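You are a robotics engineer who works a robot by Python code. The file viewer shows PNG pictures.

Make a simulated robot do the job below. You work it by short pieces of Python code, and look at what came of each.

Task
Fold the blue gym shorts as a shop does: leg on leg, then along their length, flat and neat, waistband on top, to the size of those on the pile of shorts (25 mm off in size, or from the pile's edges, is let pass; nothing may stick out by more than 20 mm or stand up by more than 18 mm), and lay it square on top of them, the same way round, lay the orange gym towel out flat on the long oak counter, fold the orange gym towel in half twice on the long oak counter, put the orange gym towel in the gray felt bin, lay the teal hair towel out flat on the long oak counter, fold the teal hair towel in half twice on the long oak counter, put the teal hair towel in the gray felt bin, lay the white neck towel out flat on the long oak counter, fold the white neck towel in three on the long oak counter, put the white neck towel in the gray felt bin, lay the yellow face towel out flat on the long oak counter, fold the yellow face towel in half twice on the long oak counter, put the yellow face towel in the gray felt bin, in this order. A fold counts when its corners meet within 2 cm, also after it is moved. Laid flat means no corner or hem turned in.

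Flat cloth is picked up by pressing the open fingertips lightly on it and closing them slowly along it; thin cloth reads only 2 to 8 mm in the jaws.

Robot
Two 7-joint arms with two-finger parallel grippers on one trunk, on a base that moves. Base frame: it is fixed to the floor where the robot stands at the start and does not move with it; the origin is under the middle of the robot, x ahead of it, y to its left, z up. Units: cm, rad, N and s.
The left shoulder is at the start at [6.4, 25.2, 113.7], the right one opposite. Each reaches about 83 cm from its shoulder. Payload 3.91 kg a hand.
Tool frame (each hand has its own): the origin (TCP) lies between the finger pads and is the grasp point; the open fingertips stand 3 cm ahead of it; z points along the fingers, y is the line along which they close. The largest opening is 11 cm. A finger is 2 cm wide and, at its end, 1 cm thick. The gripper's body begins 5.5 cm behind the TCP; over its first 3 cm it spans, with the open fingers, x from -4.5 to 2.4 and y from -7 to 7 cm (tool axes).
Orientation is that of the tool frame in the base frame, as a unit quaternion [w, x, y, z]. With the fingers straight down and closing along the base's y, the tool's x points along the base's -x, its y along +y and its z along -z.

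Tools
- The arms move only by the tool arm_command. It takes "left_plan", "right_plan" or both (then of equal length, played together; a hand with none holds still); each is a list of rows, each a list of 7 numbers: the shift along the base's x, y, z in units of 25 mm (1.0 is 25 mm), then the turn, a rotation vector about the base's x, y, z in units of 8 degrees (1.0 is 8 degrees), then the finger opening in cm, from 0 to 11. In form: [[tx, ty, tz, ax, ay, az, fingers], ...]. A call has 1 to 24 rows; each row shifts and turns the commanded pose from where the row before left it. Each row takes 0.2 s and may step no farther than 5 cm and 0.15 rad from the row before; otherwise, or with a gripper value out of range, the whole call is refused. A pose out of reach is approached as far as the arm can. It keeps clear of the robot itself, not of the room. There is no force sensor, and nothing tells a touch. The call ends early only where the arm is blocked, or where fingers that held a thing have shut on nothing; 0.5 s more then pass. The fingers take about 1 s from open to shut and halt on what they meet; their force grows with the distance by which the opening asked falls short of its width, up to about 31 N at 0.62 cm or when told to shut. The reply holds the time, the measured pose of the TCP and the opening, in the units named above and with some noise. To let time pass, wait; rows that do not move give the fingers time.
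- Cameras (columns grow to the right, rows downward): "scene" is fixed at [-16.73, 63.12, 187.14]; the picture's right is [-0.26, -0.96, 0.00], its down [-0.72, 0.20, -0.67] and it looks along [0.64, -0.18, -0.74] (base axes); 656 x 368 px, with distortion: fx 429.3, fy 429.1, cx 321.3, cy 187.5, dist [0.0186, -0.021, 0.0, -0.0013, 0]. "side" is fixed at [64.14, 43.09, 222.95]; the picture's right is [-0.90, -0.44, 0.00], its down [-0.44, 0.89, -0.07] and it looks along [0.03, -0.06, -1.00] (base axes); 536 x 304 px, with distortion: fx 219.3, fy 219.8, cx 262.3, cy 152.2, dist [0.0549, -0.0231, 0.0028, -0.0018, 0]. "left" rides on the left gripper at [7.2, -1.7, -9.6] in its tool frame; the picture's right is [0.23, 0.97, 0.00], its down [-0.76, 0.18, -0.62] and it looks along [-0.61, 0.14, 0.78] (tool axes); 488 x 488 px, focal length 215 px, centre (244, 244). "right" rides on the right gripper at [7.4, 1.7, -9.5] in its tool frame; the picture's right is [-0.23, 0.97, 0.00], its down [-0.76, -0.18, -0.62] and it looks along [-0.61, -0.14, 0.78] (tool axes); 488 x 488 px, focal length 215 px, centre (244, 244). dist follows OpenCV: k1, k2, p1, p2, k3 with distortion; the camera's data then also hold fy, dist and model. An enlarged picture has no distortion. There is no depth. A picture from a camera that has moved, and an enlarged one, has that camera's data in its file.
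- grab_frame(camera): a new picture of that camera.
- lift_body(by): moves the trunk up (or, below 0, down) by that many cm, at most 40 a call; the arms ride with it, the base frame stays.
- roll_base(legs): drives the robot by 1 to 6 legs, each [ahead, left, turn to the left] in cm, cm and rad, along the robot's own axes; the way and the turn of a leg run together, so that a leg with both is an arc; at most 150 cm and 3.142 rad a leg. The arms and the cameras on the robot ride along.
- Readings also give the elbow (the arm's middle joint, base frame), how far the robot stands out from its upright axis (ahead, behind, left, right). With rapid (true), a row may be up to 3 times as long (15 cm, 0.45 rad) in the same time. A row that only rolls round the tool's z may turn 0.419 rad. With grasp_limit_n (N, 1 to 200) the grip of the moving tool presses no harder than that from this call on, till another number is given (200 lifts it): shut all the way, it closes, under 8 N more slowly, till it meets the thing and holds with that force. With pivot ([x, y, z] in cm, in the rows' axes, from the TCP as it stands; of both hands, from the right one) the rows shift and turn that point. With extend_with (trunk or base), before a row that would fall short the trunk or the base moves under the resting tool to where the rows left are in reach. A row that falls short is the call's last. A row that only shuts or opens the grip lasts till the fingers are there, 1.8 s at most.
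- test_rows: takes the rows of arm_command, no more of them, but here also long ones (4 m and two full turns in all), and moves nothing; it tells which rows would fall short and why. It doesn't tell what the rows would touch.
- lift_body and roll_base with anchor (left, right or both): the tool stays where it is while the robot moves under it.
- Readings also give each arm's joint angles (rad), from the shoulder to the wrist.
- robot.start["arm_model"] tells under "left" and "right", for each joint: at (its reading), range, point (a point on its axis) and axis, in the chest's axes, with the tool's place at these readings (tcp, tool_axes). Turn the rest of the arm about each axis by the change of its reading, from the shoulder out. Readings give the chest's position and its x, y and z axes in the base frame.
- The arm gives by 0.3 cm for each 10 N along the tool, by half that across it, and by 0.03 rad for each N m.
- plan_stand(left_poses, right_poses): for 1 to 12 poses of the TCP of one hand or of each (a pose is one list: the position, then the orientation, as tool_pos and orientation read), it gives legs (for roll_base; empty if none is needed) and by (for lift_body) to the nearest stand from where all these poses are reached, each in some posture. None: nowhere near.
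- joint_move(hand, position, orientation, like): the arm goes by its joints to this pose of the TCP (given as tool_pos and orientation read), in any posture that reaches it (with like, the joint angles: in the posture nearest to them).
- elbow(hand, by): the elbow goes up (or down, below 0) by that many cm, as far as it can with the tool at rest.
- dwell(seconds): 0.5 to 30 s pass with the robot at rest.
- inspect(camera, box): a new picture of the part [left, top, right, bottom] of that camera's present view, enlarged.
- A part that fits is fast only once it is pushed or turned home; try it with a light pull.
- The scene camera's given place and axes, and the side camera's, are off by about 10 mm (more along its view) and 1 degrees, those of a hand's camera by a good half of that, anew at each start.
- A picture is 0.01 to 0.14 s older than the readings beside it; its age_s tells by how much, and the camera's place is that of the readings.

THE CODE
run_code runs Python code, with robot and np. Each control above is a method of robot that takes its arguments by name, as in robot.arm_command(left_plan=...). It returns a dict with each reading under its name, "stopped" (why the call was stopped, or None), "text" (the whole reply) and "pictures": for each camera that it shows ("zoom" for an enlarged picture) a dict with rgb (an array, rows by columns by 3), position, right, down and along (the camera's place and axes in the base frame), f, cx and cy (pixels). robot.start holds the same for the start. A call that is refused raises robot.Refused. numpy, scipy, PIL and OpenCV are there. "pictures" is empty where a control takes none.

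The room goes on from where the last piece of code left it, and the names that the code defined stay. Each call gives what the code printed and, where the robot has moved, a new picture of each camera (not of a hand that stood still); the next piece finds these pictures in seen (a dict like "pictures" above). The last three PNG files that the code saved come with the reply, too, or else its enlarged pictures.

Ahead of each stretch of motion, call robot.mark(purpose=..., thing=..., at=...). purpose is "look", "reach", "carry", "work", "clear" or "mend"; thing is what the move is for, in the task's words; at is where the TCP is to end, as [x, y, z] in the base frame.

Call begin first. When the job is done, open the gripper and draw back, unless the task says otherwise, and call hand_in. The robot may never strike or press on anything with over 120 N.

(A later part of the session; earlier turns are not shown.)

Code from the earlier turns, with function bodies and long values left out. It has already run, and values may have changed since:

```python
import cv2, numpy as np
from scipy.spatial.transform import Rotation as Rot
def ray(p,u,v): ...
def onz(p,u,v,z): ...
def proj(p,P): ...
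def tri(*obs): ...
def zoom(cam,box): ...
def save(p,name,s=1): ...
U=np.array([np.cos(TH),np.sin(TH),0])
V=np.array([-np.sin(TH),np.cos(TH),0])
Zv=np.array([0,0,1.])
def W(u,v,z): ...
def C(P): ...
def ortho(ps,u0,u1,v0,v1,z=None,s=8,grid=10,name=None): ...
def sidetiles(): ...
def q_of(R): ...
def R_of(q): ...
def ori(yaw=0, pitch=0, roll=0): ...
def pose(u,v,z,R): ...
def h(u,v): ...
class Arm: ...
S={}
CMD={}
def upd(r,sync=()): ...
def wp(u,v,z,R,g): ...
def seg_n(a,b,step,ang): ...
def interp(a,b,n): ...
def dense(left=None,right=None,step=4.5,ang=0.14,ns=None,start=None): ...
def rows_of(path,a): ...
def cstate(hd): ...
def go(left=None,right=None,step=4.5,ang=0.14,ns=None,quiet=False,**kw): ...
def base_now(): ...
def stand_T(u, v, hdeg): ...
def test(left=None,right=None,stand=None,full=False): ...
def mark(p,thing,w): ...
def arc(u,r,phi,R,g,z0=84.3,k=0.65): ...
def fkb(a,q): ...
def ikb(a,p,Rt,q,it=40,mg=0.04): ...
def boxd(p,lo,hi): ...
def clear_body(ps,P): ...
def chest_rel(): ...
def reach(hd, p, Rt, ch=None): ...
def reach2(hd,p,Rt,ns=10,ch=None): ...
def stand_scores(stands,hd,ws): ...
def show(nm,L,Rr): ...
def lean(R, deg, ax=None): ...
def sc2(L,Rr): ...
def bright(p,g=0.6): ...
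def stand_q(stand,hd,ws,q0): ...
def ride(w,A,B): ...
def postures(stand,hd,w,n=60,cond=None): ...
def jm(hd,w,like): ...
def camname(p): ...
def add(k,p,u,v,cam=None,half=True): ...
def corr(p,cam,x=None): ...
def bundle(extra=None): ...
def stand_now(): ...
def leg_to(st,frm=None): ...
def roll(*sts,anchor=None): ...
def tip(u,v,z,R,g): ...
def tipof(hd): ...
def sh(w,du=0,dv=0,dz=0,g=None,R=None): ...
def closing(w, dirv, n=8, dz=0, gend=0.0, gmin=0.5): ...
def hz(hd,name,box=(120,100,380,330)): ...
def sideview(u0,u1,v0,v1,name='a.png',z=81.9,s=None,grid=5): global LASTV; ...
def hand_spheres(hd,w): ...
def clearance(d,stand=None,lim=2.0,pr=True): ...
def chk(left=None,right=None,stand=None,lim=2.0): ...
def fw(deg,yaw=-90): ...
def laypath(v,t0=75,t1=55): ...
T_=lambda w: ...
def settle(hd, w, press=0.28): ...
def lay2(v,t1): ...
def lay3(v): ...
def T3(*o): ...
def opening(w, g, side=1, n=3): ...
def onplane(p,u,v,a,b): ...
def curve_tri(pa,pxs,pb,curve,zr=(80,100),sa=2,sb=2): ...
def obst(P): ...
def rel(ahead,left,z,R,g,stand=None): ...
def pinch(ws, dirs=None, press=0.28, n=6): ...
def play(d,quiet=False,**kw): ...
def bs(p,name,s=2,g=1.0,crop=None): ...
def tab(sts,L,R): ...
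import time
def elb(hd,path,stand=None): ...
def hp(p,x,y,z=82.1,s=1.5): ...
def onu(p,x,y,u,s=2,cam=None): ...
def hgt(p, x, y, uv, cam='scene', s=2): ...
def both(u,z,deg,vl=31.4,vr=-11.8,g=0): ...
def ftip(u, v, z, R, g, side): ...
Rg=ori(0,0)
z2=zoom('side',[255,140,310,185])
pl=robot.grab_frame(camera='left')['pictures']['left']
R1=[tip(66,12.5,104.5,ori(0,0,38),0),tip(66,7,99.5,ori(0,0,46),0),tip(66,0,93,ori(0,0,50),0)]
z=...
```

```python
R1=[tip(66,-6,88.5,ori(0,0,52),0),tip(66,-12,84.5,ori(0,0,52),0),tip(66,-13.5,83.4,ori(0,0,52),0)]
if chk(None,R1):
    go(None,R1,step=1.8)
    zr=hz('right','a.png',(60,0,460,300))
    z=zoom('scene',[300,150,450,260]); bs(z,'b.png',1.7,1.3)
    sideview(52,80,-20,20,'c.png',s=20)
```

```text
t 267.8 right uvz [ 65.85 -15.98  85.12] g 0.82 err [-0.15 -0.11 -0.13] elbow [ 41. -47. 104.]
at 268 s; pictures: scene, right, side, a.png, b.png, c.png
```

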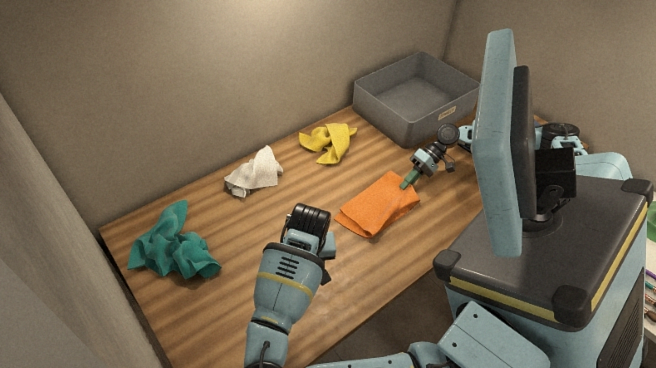

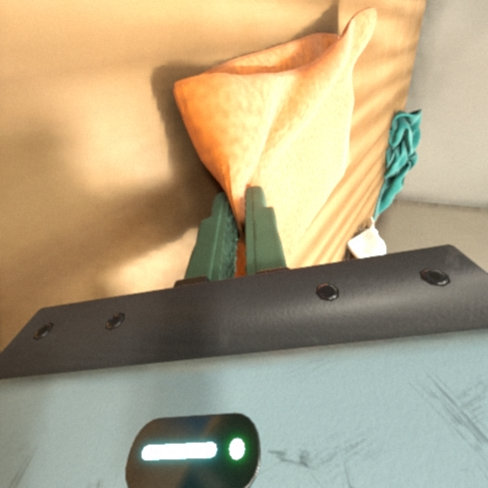

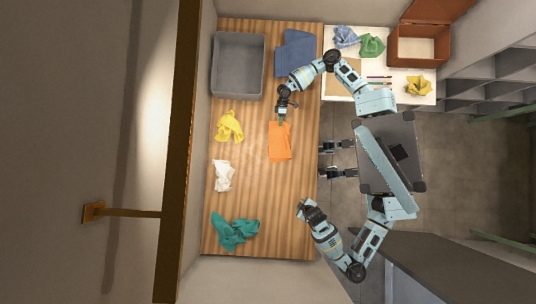

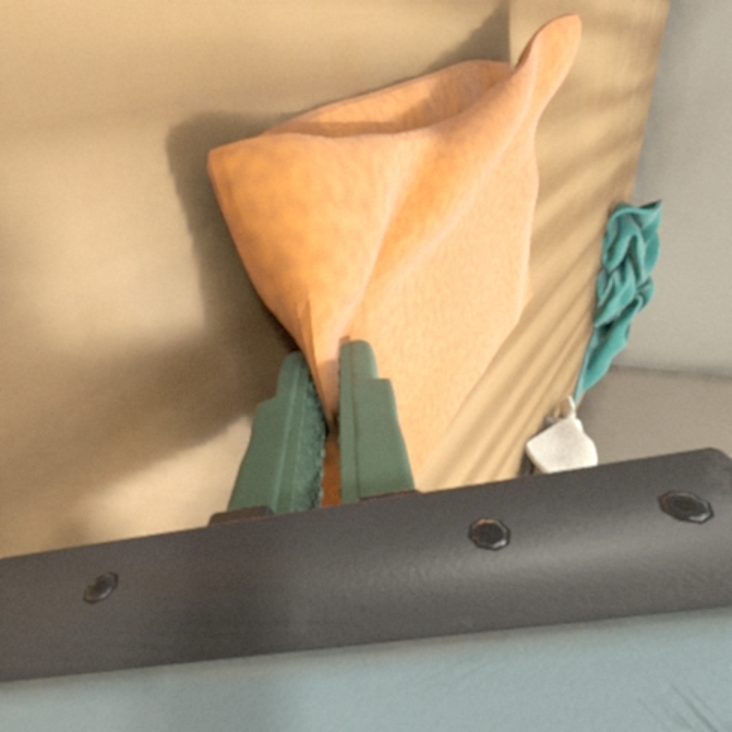

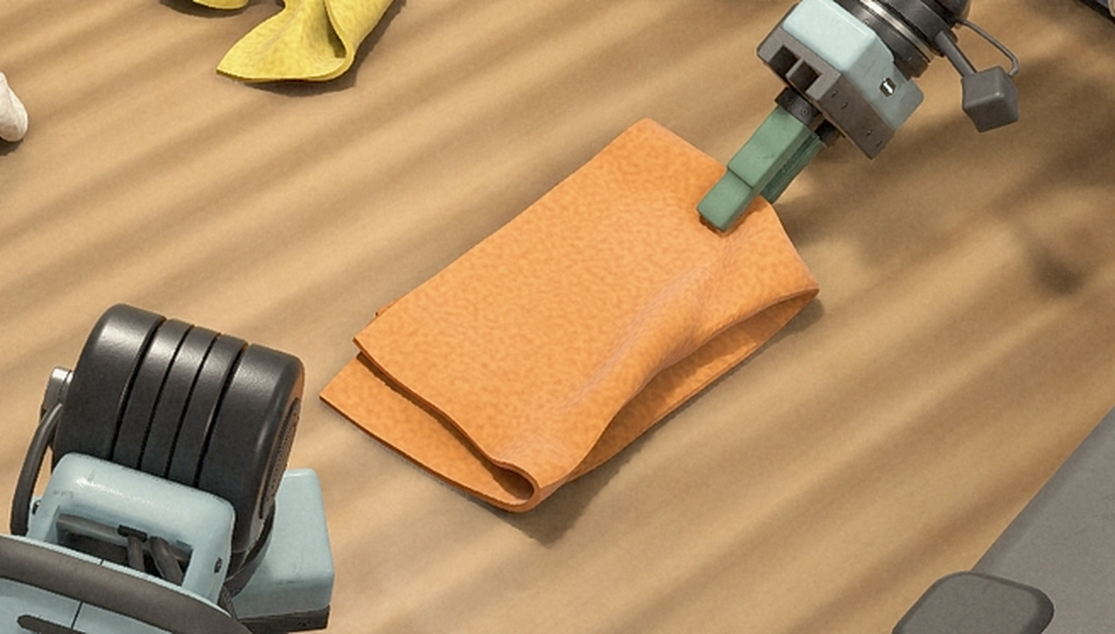

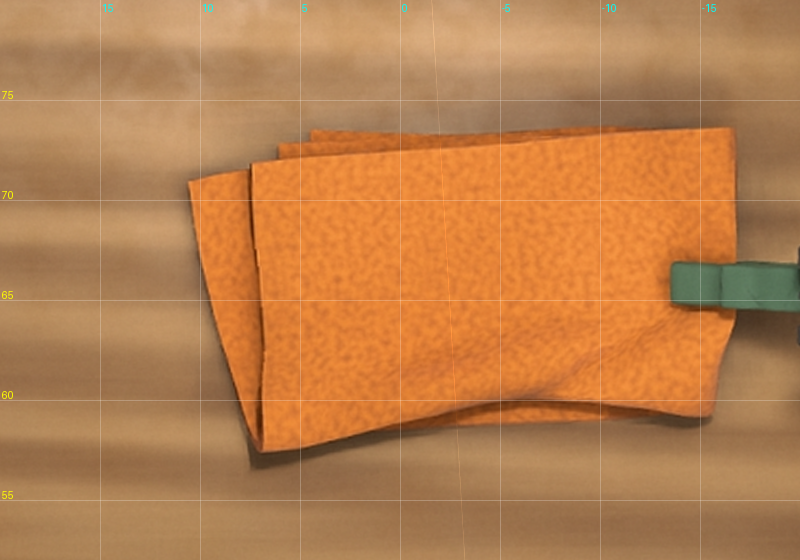

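```python
wr=CMD['right']; orr=opening(wr,3.4,side=-1,n=2)
Rg=ori(-78,0)
R1=orr+[sh(orr[-1],dv=-4.5,dz=0.5),sh(orr[-1],dv=-4,dz=7),tip(67,4,92,ori(-60,0),4.5),tip(67.4,8.9,86,Rg,4.5)]
if chk(None,R1):
    mark('mend','orange gym towel',R1[-1]); go(None,R1,step=[1,1,2.5,4,4.5,4])
    zr=corr(zoom('right',(60,60,428,330)),'right')
    ortho([zr],55,78,0,16,z=82.3,s=30,grid=2,name='c.png')
    zr=hz('right','a.png',(100,100,400,330))
```

```text
t 272.3 right uvz [67.29  8.78 88.87] g 4.43 err [-0.11 -0.12 -0.13] elbow [ 56. -20. 108.]
at 272 s; pictures: scene, right, side, c.png, a.png
```

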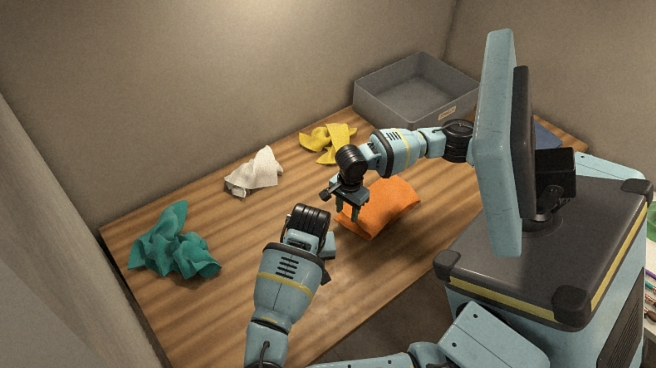

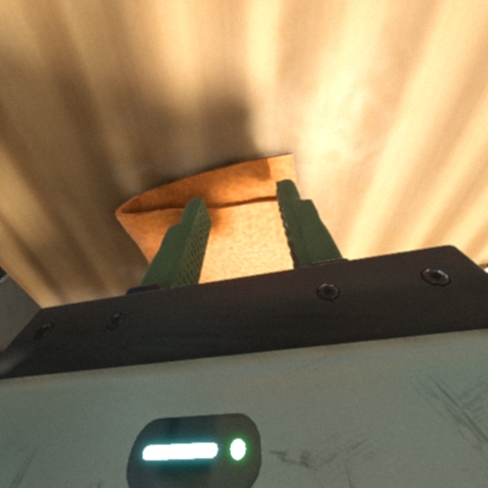

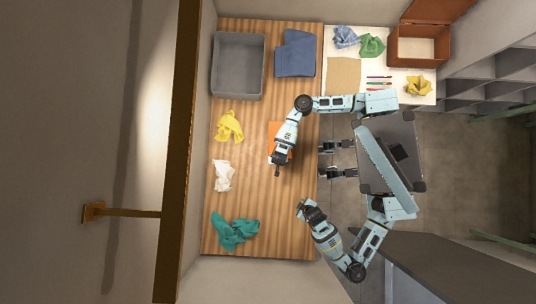

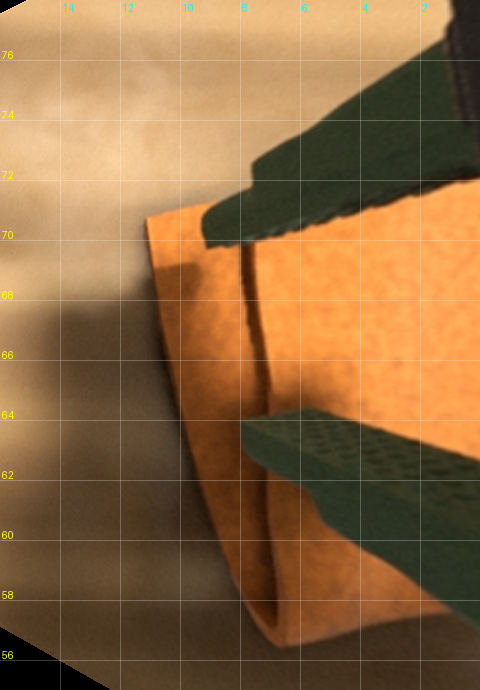

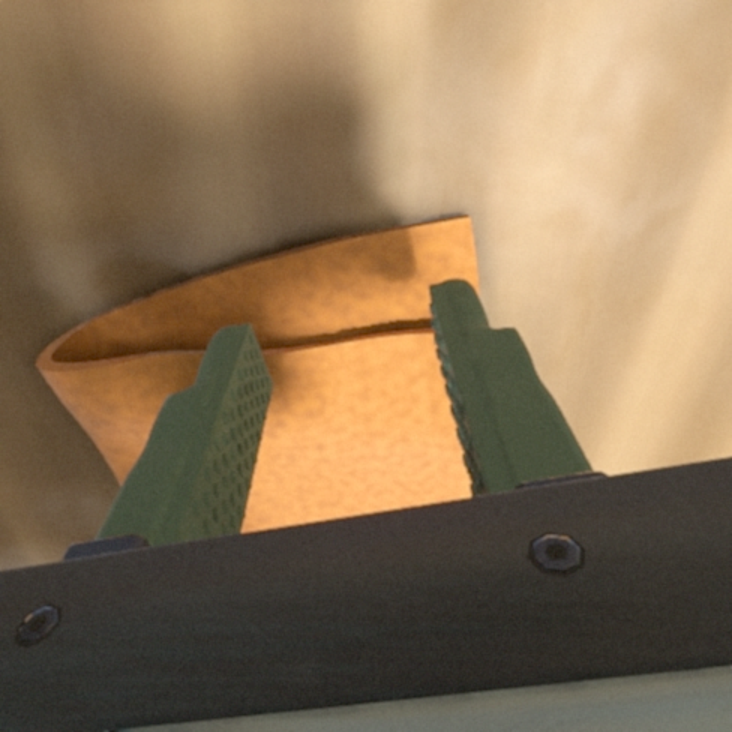

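```python
R1=[tip(67.3,9.1,81.8,Rg,4.5)]
go(None,R1,step=1.4)
zr=hz('right','a.png',(100,100,400,330))
pinch({'right':CMD['right']})
zr=hz('right','b.png',(100,100,400,330))
```

```text
t 273.4 right uvz [67.14  8.99 85.04] g 4.43 err [-0.16 -0.11  0.24] elbow [ 56. -20. 106.]
t 280.6 right uvz [67.2   9.02 85.04] g 0.71 err [-0.1  -0.08  0.28] elbow [ 56. -20. 106.] tip [67.21  9.04 82.04]
at 281 s; pictures: scene, right, side, a.png, b.png
```

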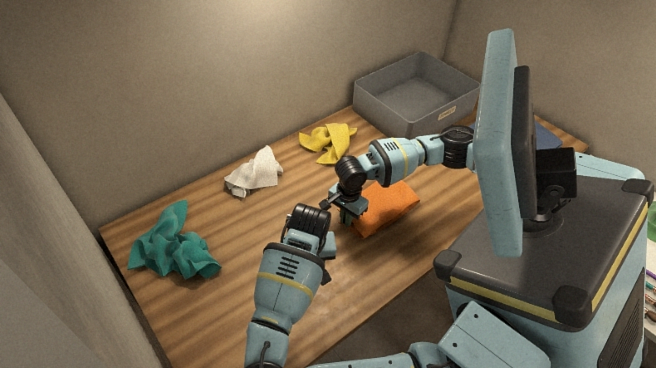

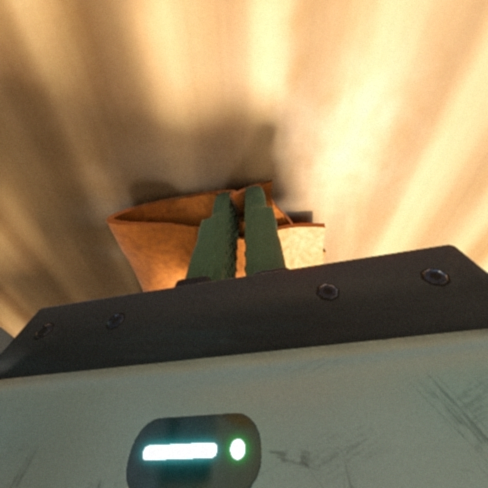

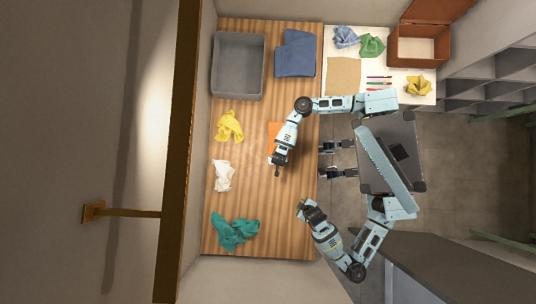

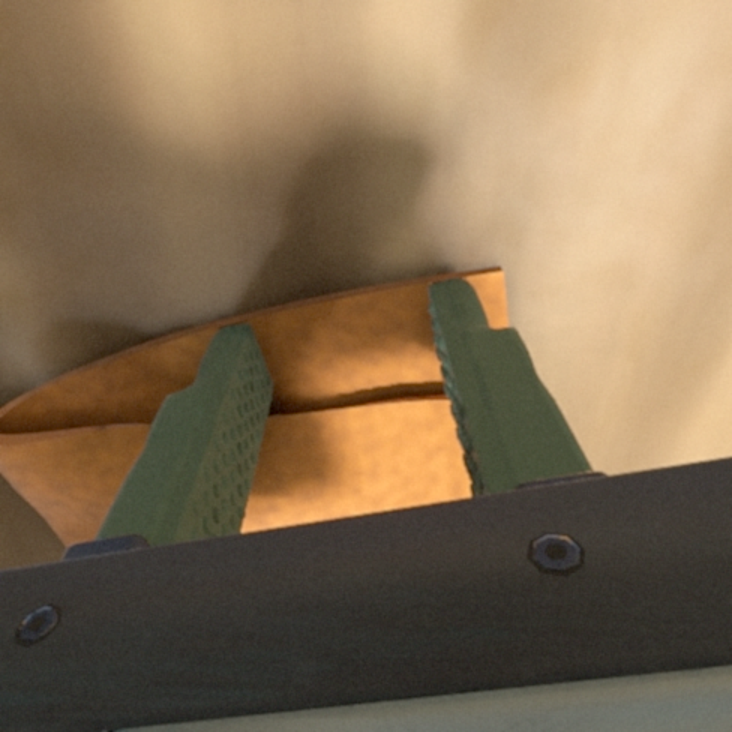

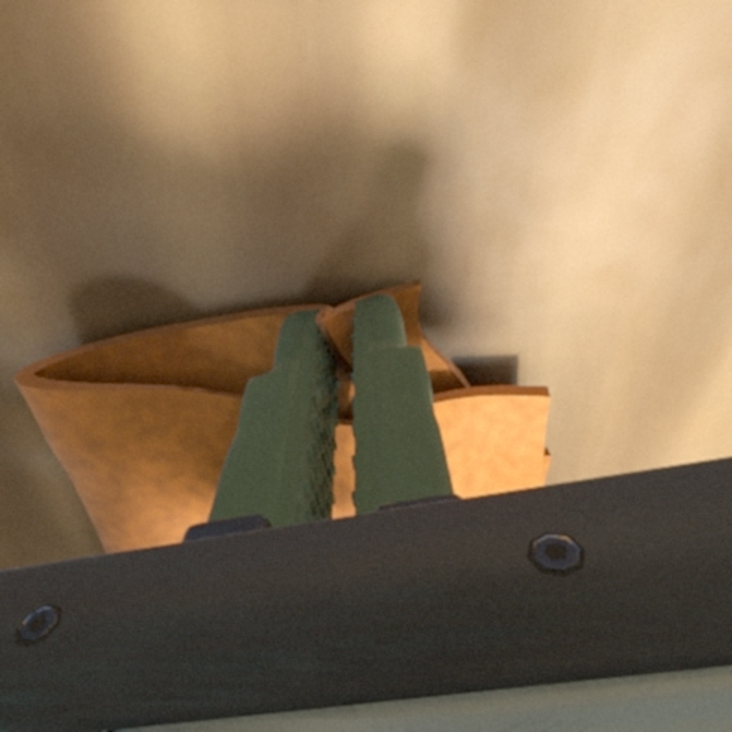

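```python
R1=[tip(67.2,9.5,88,Rg,0),tip(66,10,104,fw(8,-30),0),tip(65,10,120,fw(25,25),0),tip(64,10,137,fw(50,70),0)]
if chk(None,R1):
    go(None,R1,step=3.5)
    robot.dwell(seconds=1.5)
    z=zoom('scene',[240,60,460,280]); bs(z,'a.png',2,1.4)
```

```text
REACH right hand would fall short: row 4 (row 4: the arm would meet the robot's body; short by 4.5 cm and 0.262 rad; the last pose is in reach with the trunk moved by 5.0 cm; w
at 281 s; pictures: scene, side
```

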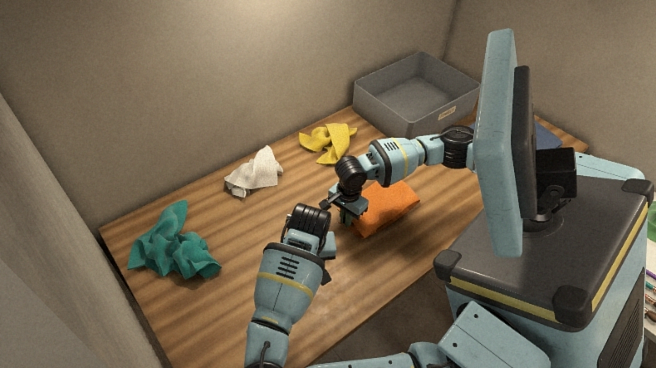

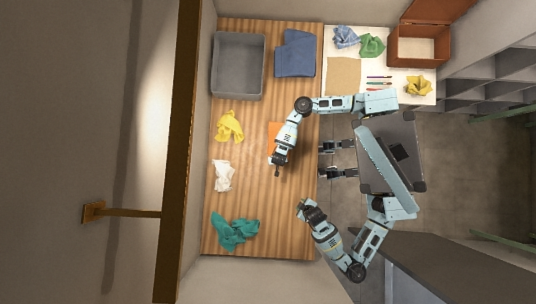

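```python
def lz(yaw,deg,az):
    # hand of the given yaw, fingers leaning by deg toward azimuth az (0: +u, 90: +v)
    d=np.cos(np.radians(az))*U+np.sin(np.radians(az))*V
    return Rot.from_rotvec(np.cross(-Zv,d)*np.radians(deg)).as_matrix()@ori(yaw,0)
R1=[tip(67.2,9.5,88,Rg,0),tip(66,11,104,lz(-30,8,45),0),tip(65,13,120,lz(25,28,45),0),tip(65,14,137,lz(70,52,45),0)]
if chk(None,R1):
    go(None,R1,step=3.5)
    robot.dwell(seconds=1.5)
    z=zoom('scene',[240,60,460,280]); bs(z,'a.png',2,1.4)
```

```text
t 286.2 right uvz [ 63.19  12.31 139.39] g 0.42 err [-0.14 -0.02 -0.06] elbow [ 51. -22. 131.]
at 288 s; pictures: scene, right, side, a.png
```

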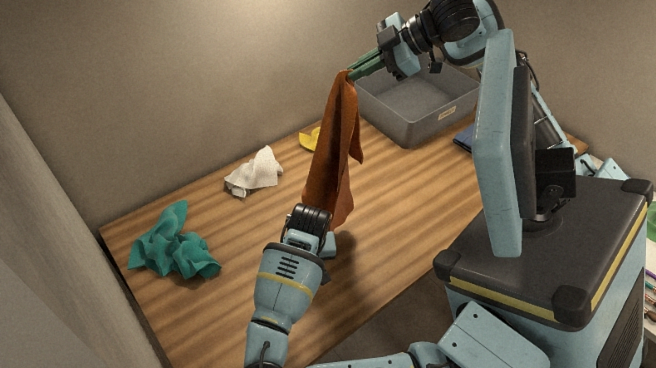

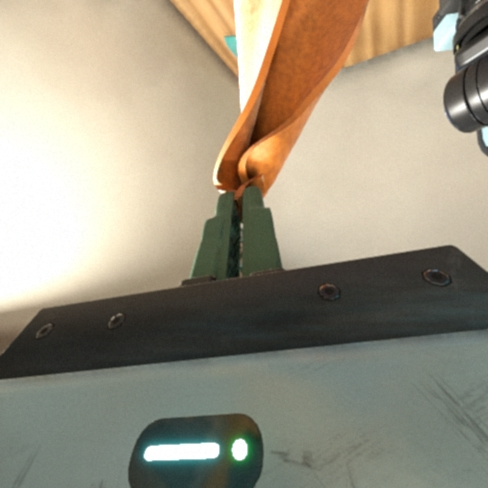

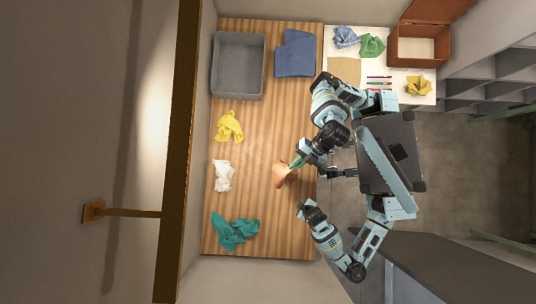

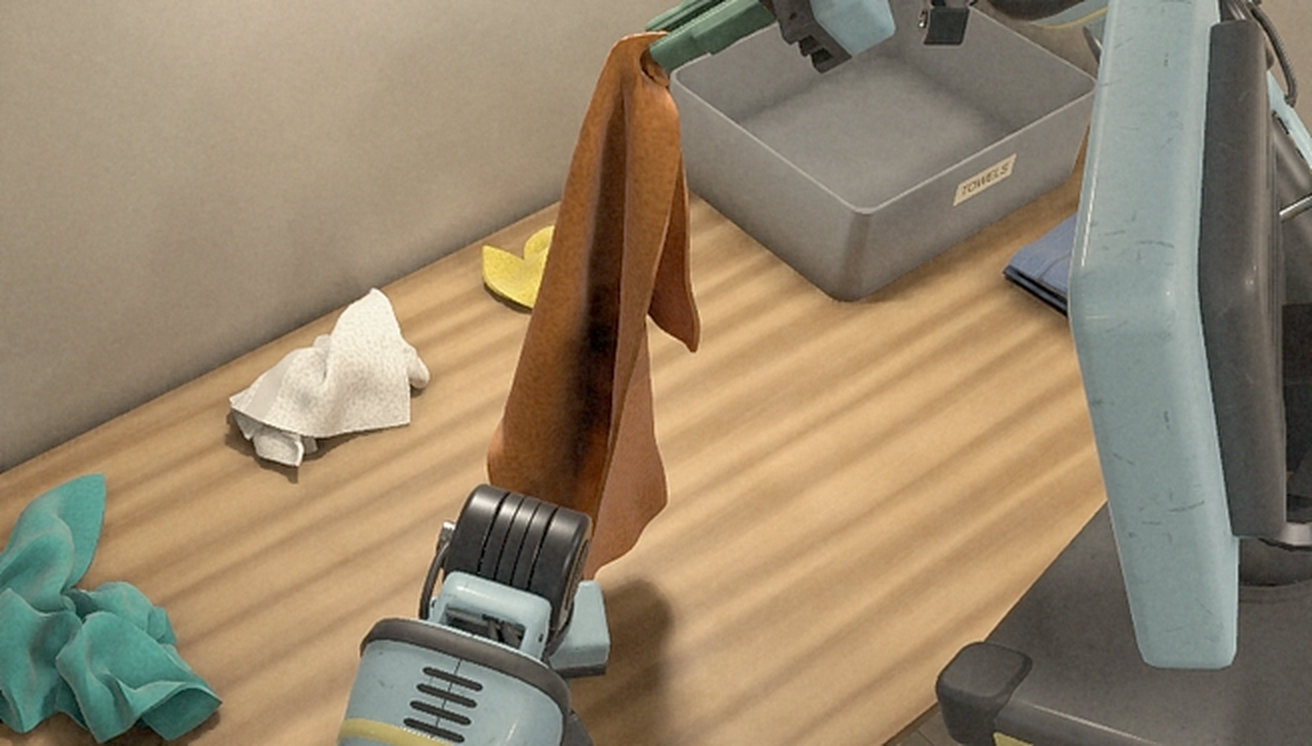

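```python
z=zoom('scene',[300,55,390,135]); bs(z,'a.png',1.7,1.5)
z2=zoom('side',[255,150,315,195]); bs(z2,'b.png',1.7,1.0)
pl=robot.grab_frame(camera='left')['pictures']['left']; bs(pl,'c.png',1.5,1.2)
```

```text
at 291 s; pictures: a.png, b.png, c.png
```

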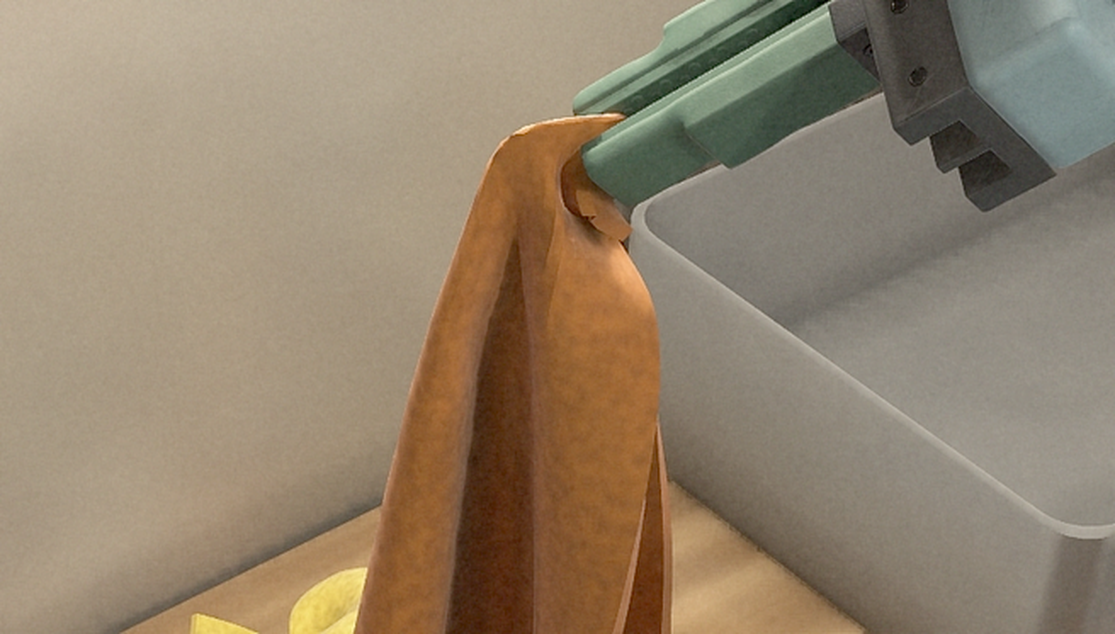

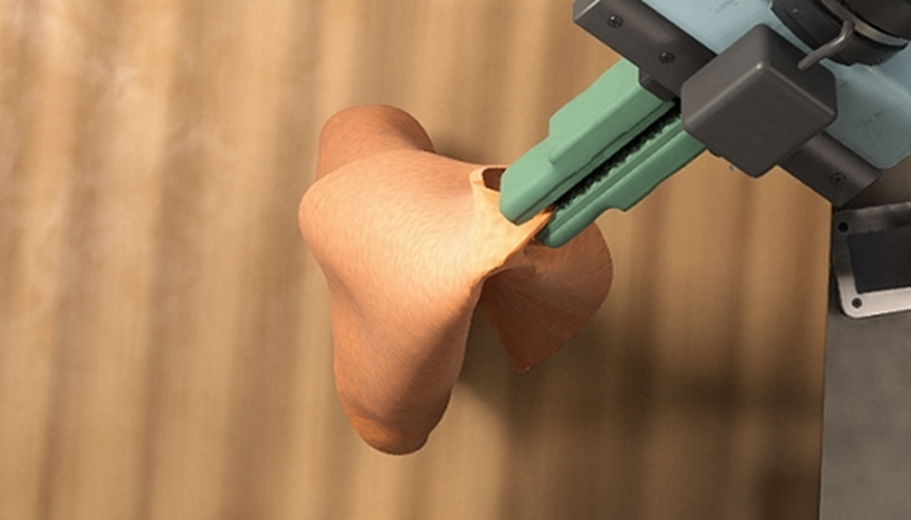

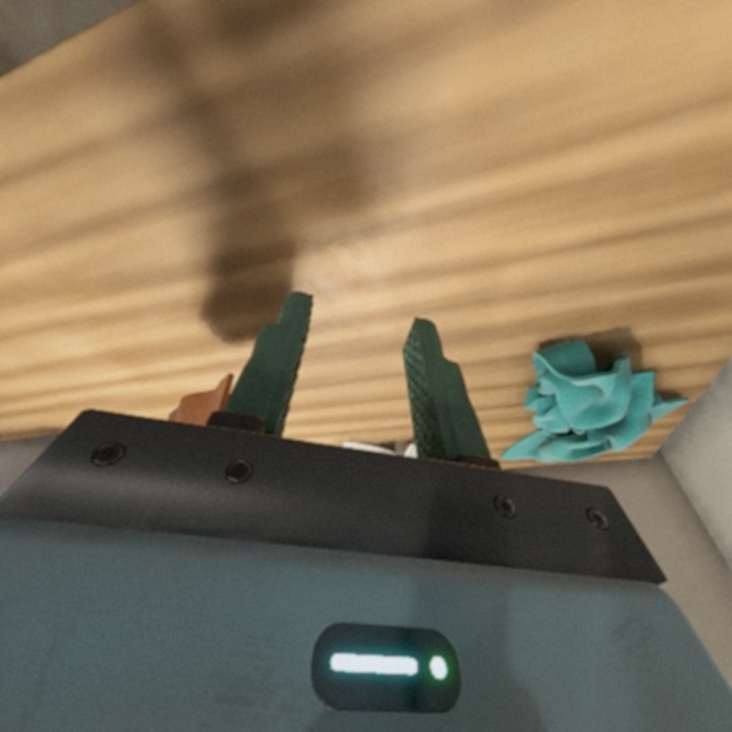

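```python
for yw,dg,az,pos in ((130,52,105,(62,12,137)),(130,52,105,(64,8,137)),(115,52,90,(64,12,137)),(140,52,115,(60,10,137)),(135,50,95,(64,12,137))):
    print(yw,dg,az,pos,test(None,[tip(*pos,lz(yw,dg,az),0)]))
for az in (-60,-75,-90):
    print(az,test([tip(56,27,97,lz(az,55,az),4),tip(60,17,92,lz(az,60,az),4)],None))
```

```text
130 52 105 (62, 12, 137) every row is in reach
130 52 105 (64, 8, 137) every row is in reach
115 52 90 (64, 12, 137) every row is in reach
140 52 115 (60, 10, 137) every row is in reach
135 50 95 (64, 12, 137) every row is in reach
-60 every row is in reach
-75 every row is in reach
-90 every row is in reach
at 293 s; pictures: scene, side
```

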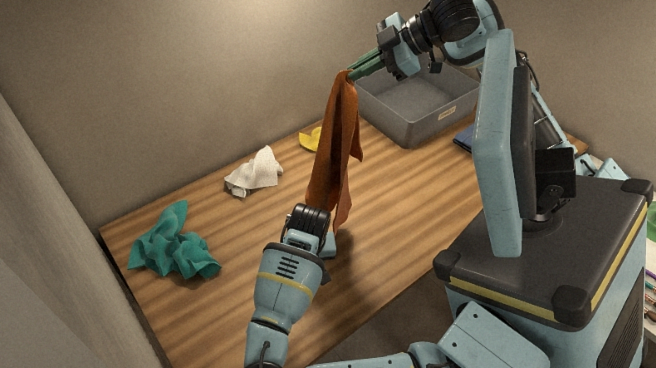

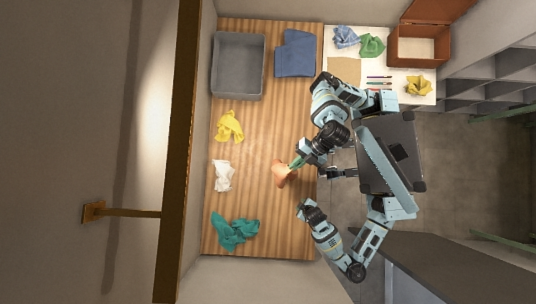

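```python
R1=[tip(66,11,132,lz(65,46,45),0),tip(65.5,-1,119,lz(60,30,45),0),tip(64,-13,108,lz(65,15,45),0)]
if chk(None,R1):
    go(None,R1,step=3.0)
    z=zoom('scene',[280,110,460,280]); bs(z,'a.png',2,1.4)
    sideview(45,85,-20,30,'b.png',s=20)
```

```text
t 297.8 right uvz [ 63.35 -13.61 110.97] g 0.41 err [-0.11 -0.06 -0.13] elbow [ 48. -43. 116.]
at 299 s; pictures: scene, right, side, a.png, b.png
```

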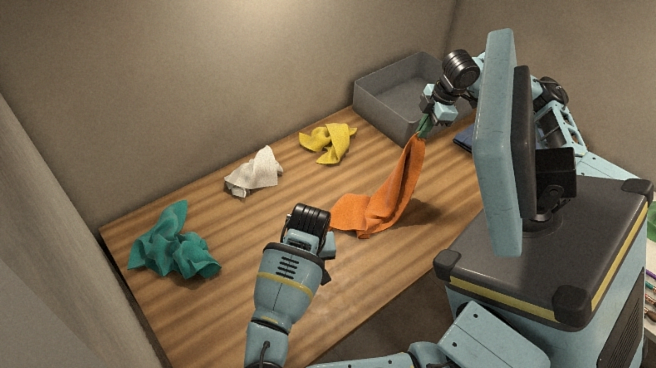

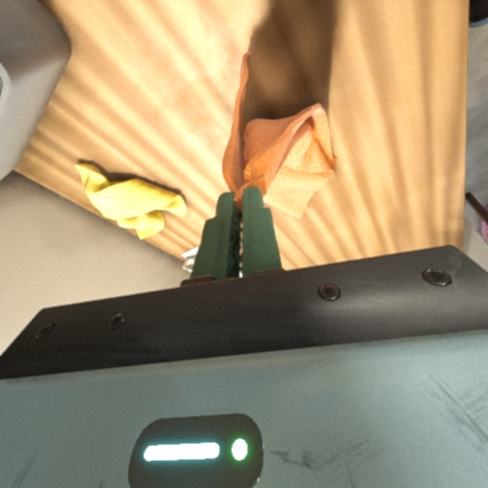

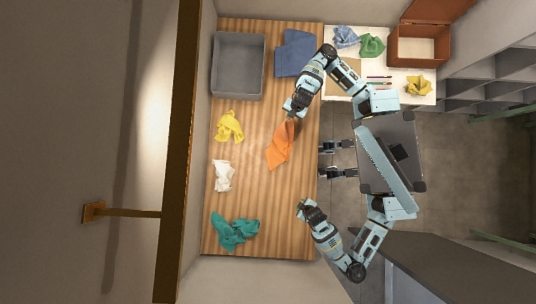

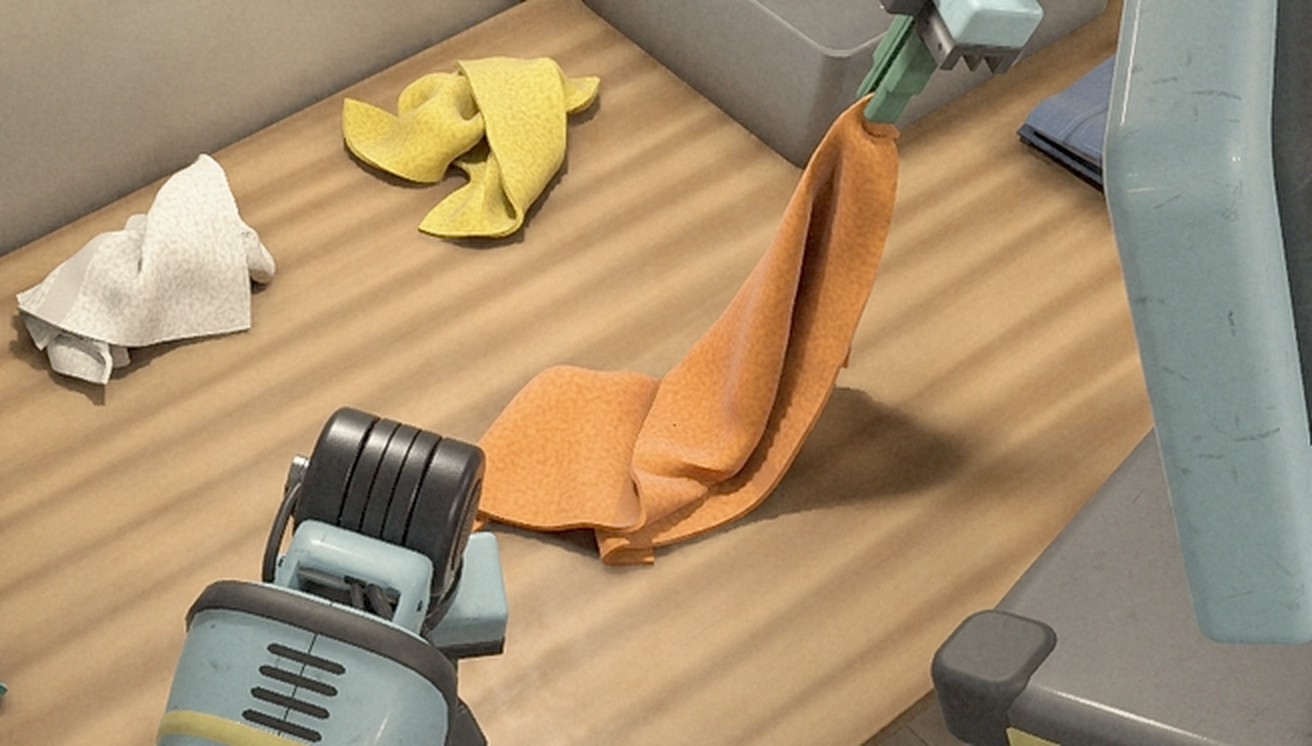

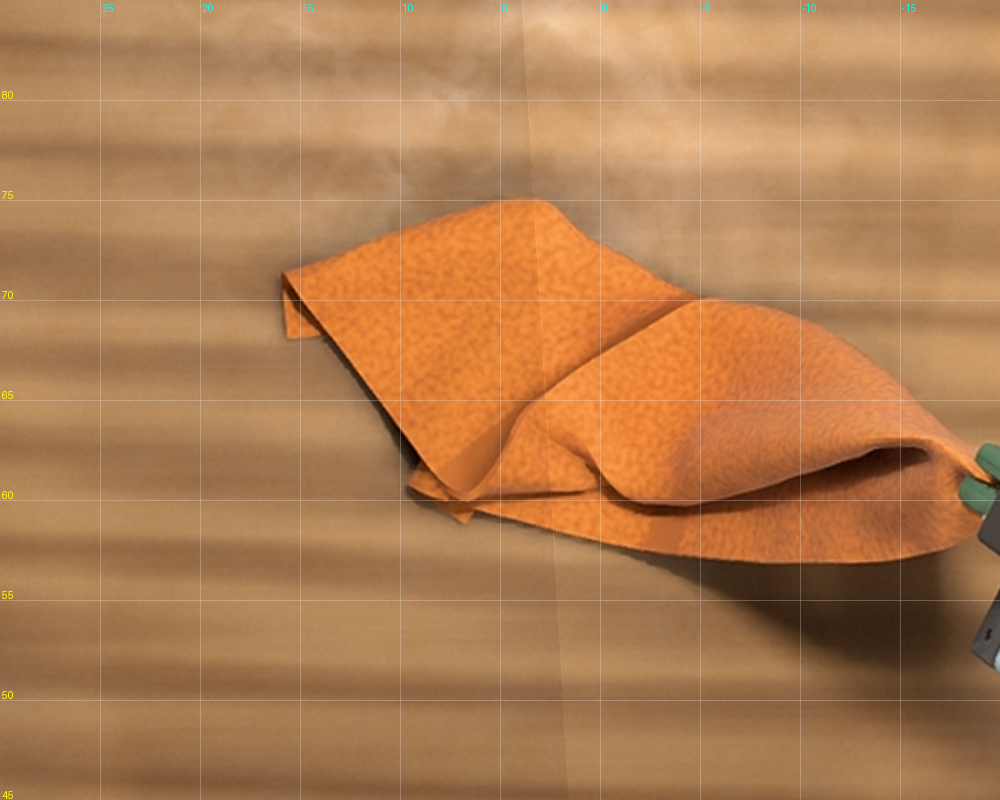

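```python
R1=[tip(63,-4,118,lz(75,22,45),0),tip(62,4,128.5,lz(85,38,45),0)]
if chk(None,R1):
    go(None,R1,step=3.0)
    robot.dwell(seconds=0.8)
    z=zoom('scene',[290,130,430,270]); bs(z,'a.png',2,1.4)
    sideview(48,82,-10,25,'b.png',s=20)
```

```text
t 301.8 right uvz [ 60.62   2.69 131.13] g 0.41 err [-0.08 -0.   -0.13] elbow [ 52. -30. 128.]
at 303 s; pictures: scene, right, side, a.png, b.png
```

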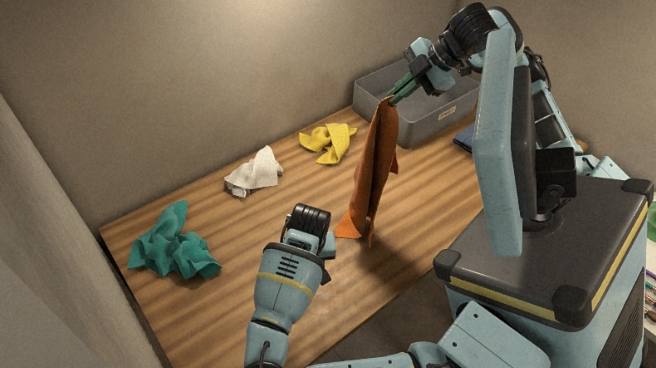

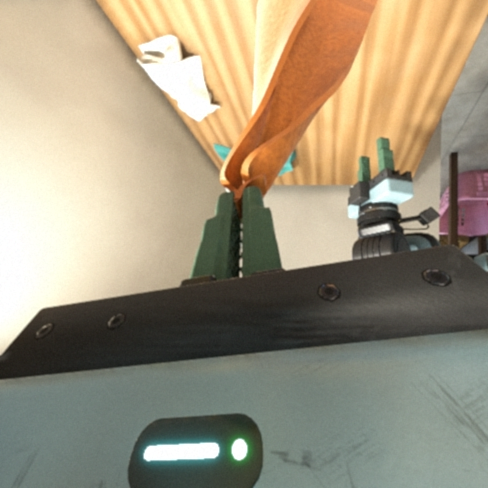

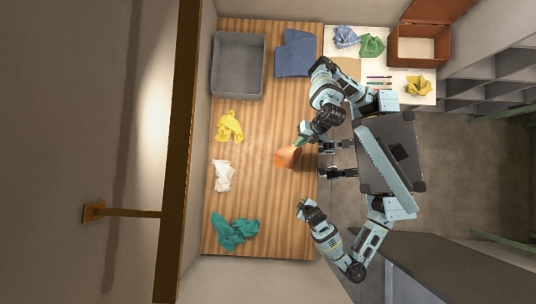

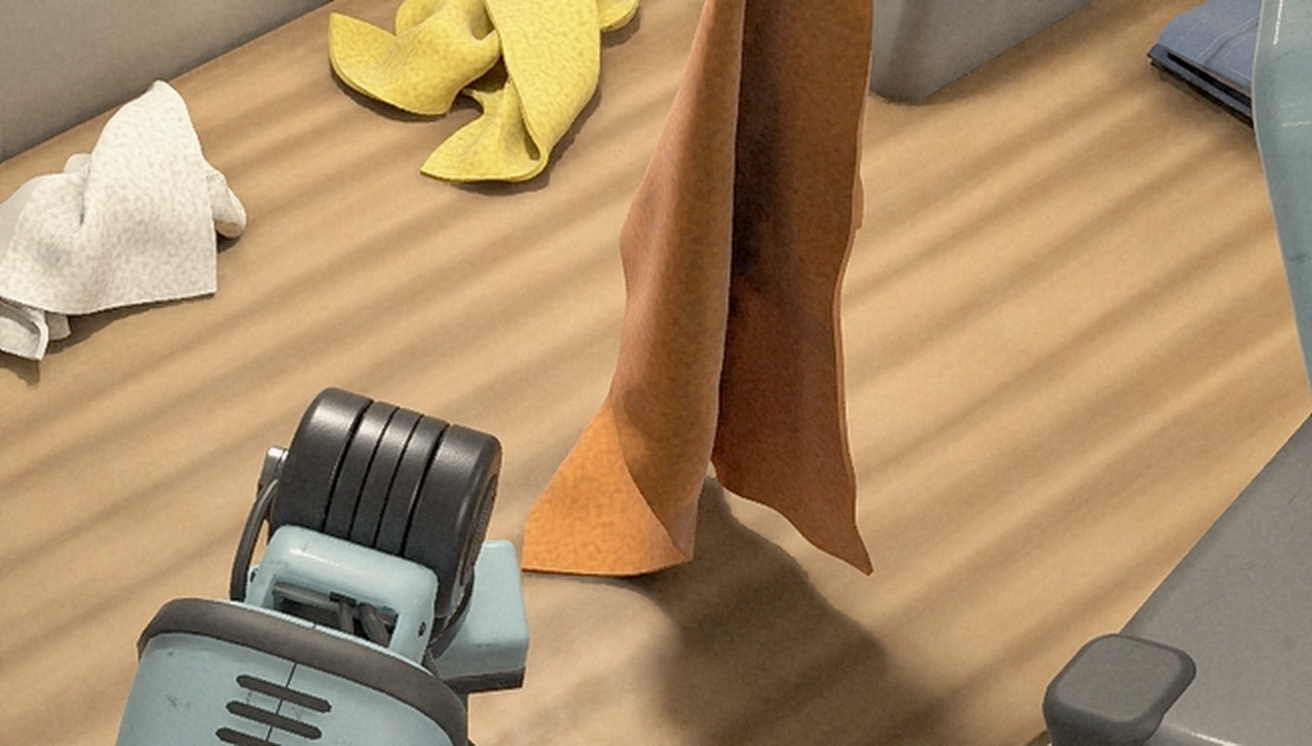

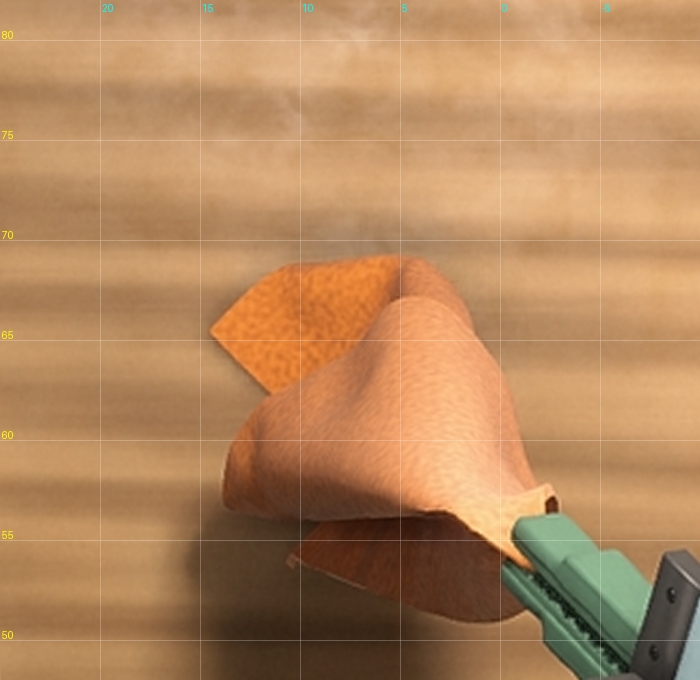

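```python
print(hgt(z,871,573,(53.8,10.5)), hgt(z,800,525,(55.9,9.4)))
st=(5,2,8)
print(stand_scores([st],'right',[CMD['right']]))
for az,tl in ((-30,60),(-30,55),(-40,60)):
    Lg=tip(57,9.5,88.5,ori(az,tl),4); Lpre=[Lg[0]-8*Lg[1][:,2],Lg[1],4]
    print(az,tl,test([Lpre,Lg],None,st),clearance({'left':[Lpre,Lg]},st,lim=5,pr=False), '| here:',test([Lpre,Lg],None))
```

```text
(array([52.21,  7.93, 90.67]), 8.13) (array([55.39,  7.86, 91.08]), 5.19)
[2.15116149]
-30 60 every row is in reach {} | here: left hand would fall short: row 1, 2 (row 1: joint 4 at its end (1 is at the shoulder); short by 8.9 cm and 0.384 rad; another posture of the arm reaches the last pose; w
-30 55 every row is in reach {} | here: left hand would fall short: row 1 (row 1: joint 4 at its end (1 is at the shoulder); short by 7.6 cm and 0.297 rad; another posture of the arm reaches the last pose; with
-40 60 every row is in reach {} | here: left hand would fall short: row 1 (row 1: joint 4 at its end (1 is at the shoulder); short by 6.0 cm and 0.262 rad; another posture of the arm reaches the last pose; with
at 306 s; pictures: scene, side
```

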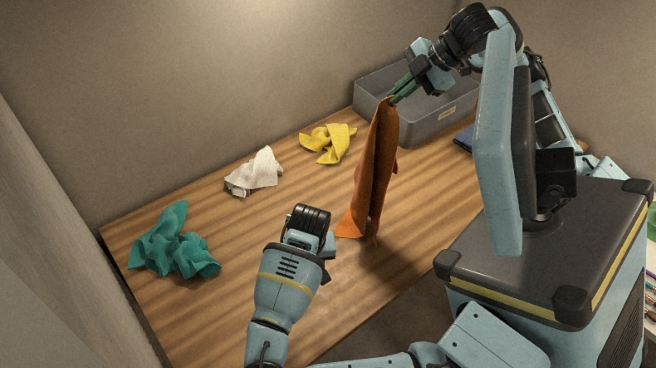

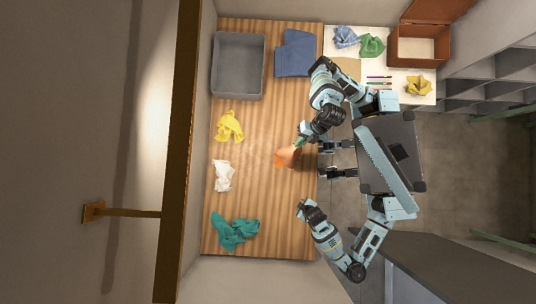

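```python
time.sleep(1.5)
z=zoom('scene',[320,170,410,260]); bs(z,'a.png',1.5,1.4)
sideview(48,75,-8,20,'b.png',s=22)
z_=zoom('scene',[320,170,410,260]); print(np.abs(z_['rgb'].astype(int)-z['rgb']).mean())
```

```text
2.4945685934741384
at 307 s; pictures: a.png, b.png
```

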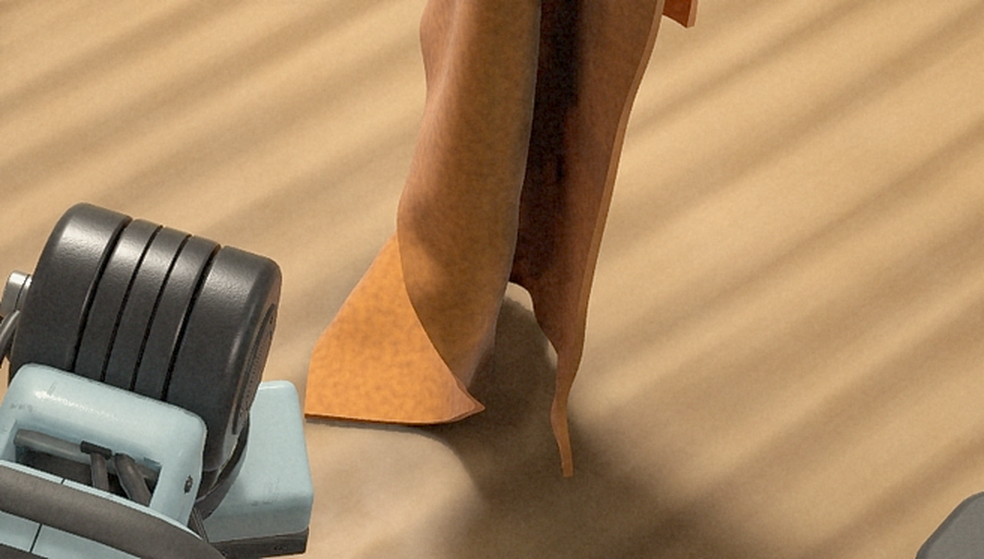

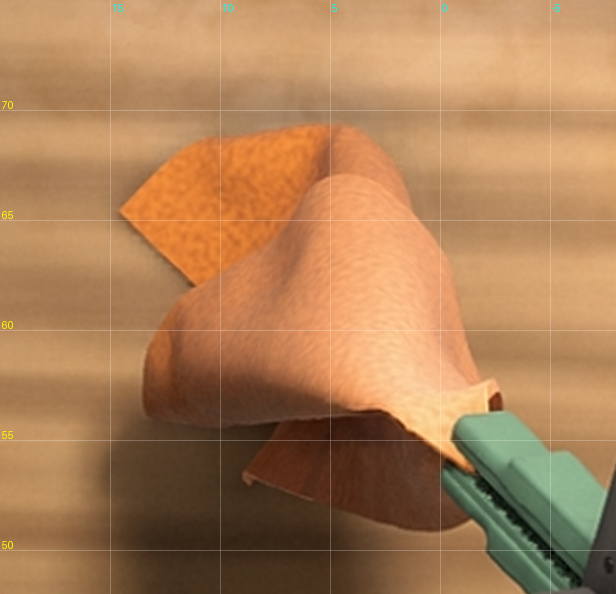

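```python
print(hgt(z,568,475,(52.9,8.7),s=1.5))
for st in ((5,2,8),(6,2,8),(7,3,8)):
    print(st,stand_scores([st],'right',[CMD['right']]), test(None,[CMD['right']],st))
for az,tl in ((-51,60),(-51,55)):
    Lg=tip(56,6.5,88.5,ori(az,tl),4); Lpre=[Lg[0]-8*Lg[1][:,2],Lg[1],4]
    print(az,tl,test([Lpre,Lg],None,(6,2,8)),clearance({'left':[Lpre,Lg]},(6,2,8),lim=5,pr=False), '| here:',test([Lpre,Lg],None))
```

```text
(array([53.5 ,  8.87, 85.47]), 0.05)
(5, 2, 8) [2.15118636] every row is in reach
(6, 2, 8) [1.26767654] every row is in reach
(7, 3, 8) [0.25787651] every row is in reach
-51 60 every row is in reach {} | here: every row is in reach
-51 55 every row is in reach {} | here: every row is in reach
at 307 s; pictures: scene, side
```

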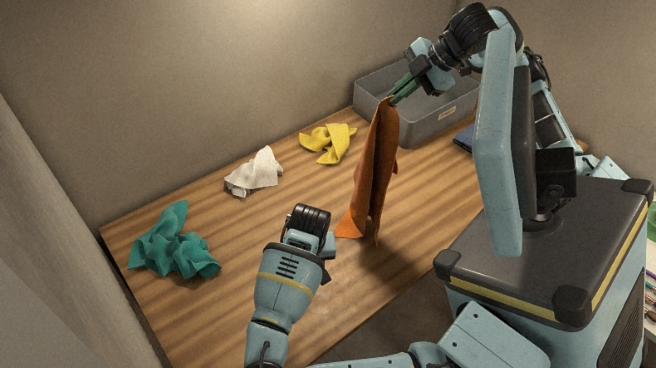

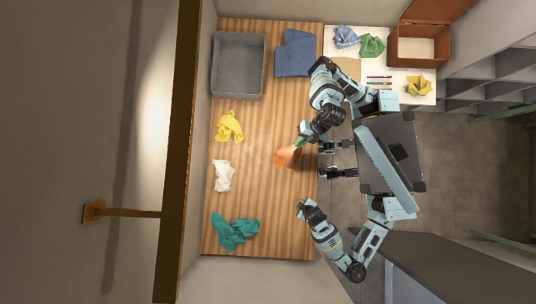

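```python
Rg=ori(-51,62); dz_=np.array([0.63,-0.78])
Lg=tip(53.5+2.6*.63,8.9-2.6*.78,86.9,Rg,4.2); Lpre=[Lg[0]-7*Rg[:,2],Rg,4.2]
if chk([Lpre,Lg],None):
    mark('mend','orange gym towel',Lg); go([Lpre],None)
    zl=hz('left','a.png',(100,40,400,330))
    sideview(45,70,-4,22,'b.png',s=22,z=88)
```

```text
t 308.9 left uvz [49.73 13.62 92.27] g 4.37 err [ 0.15 -0.11 -0.08] elbow [ 30.  56. 100.]
at 309 s; pictures: scene, left, side, a.png, b.png
```

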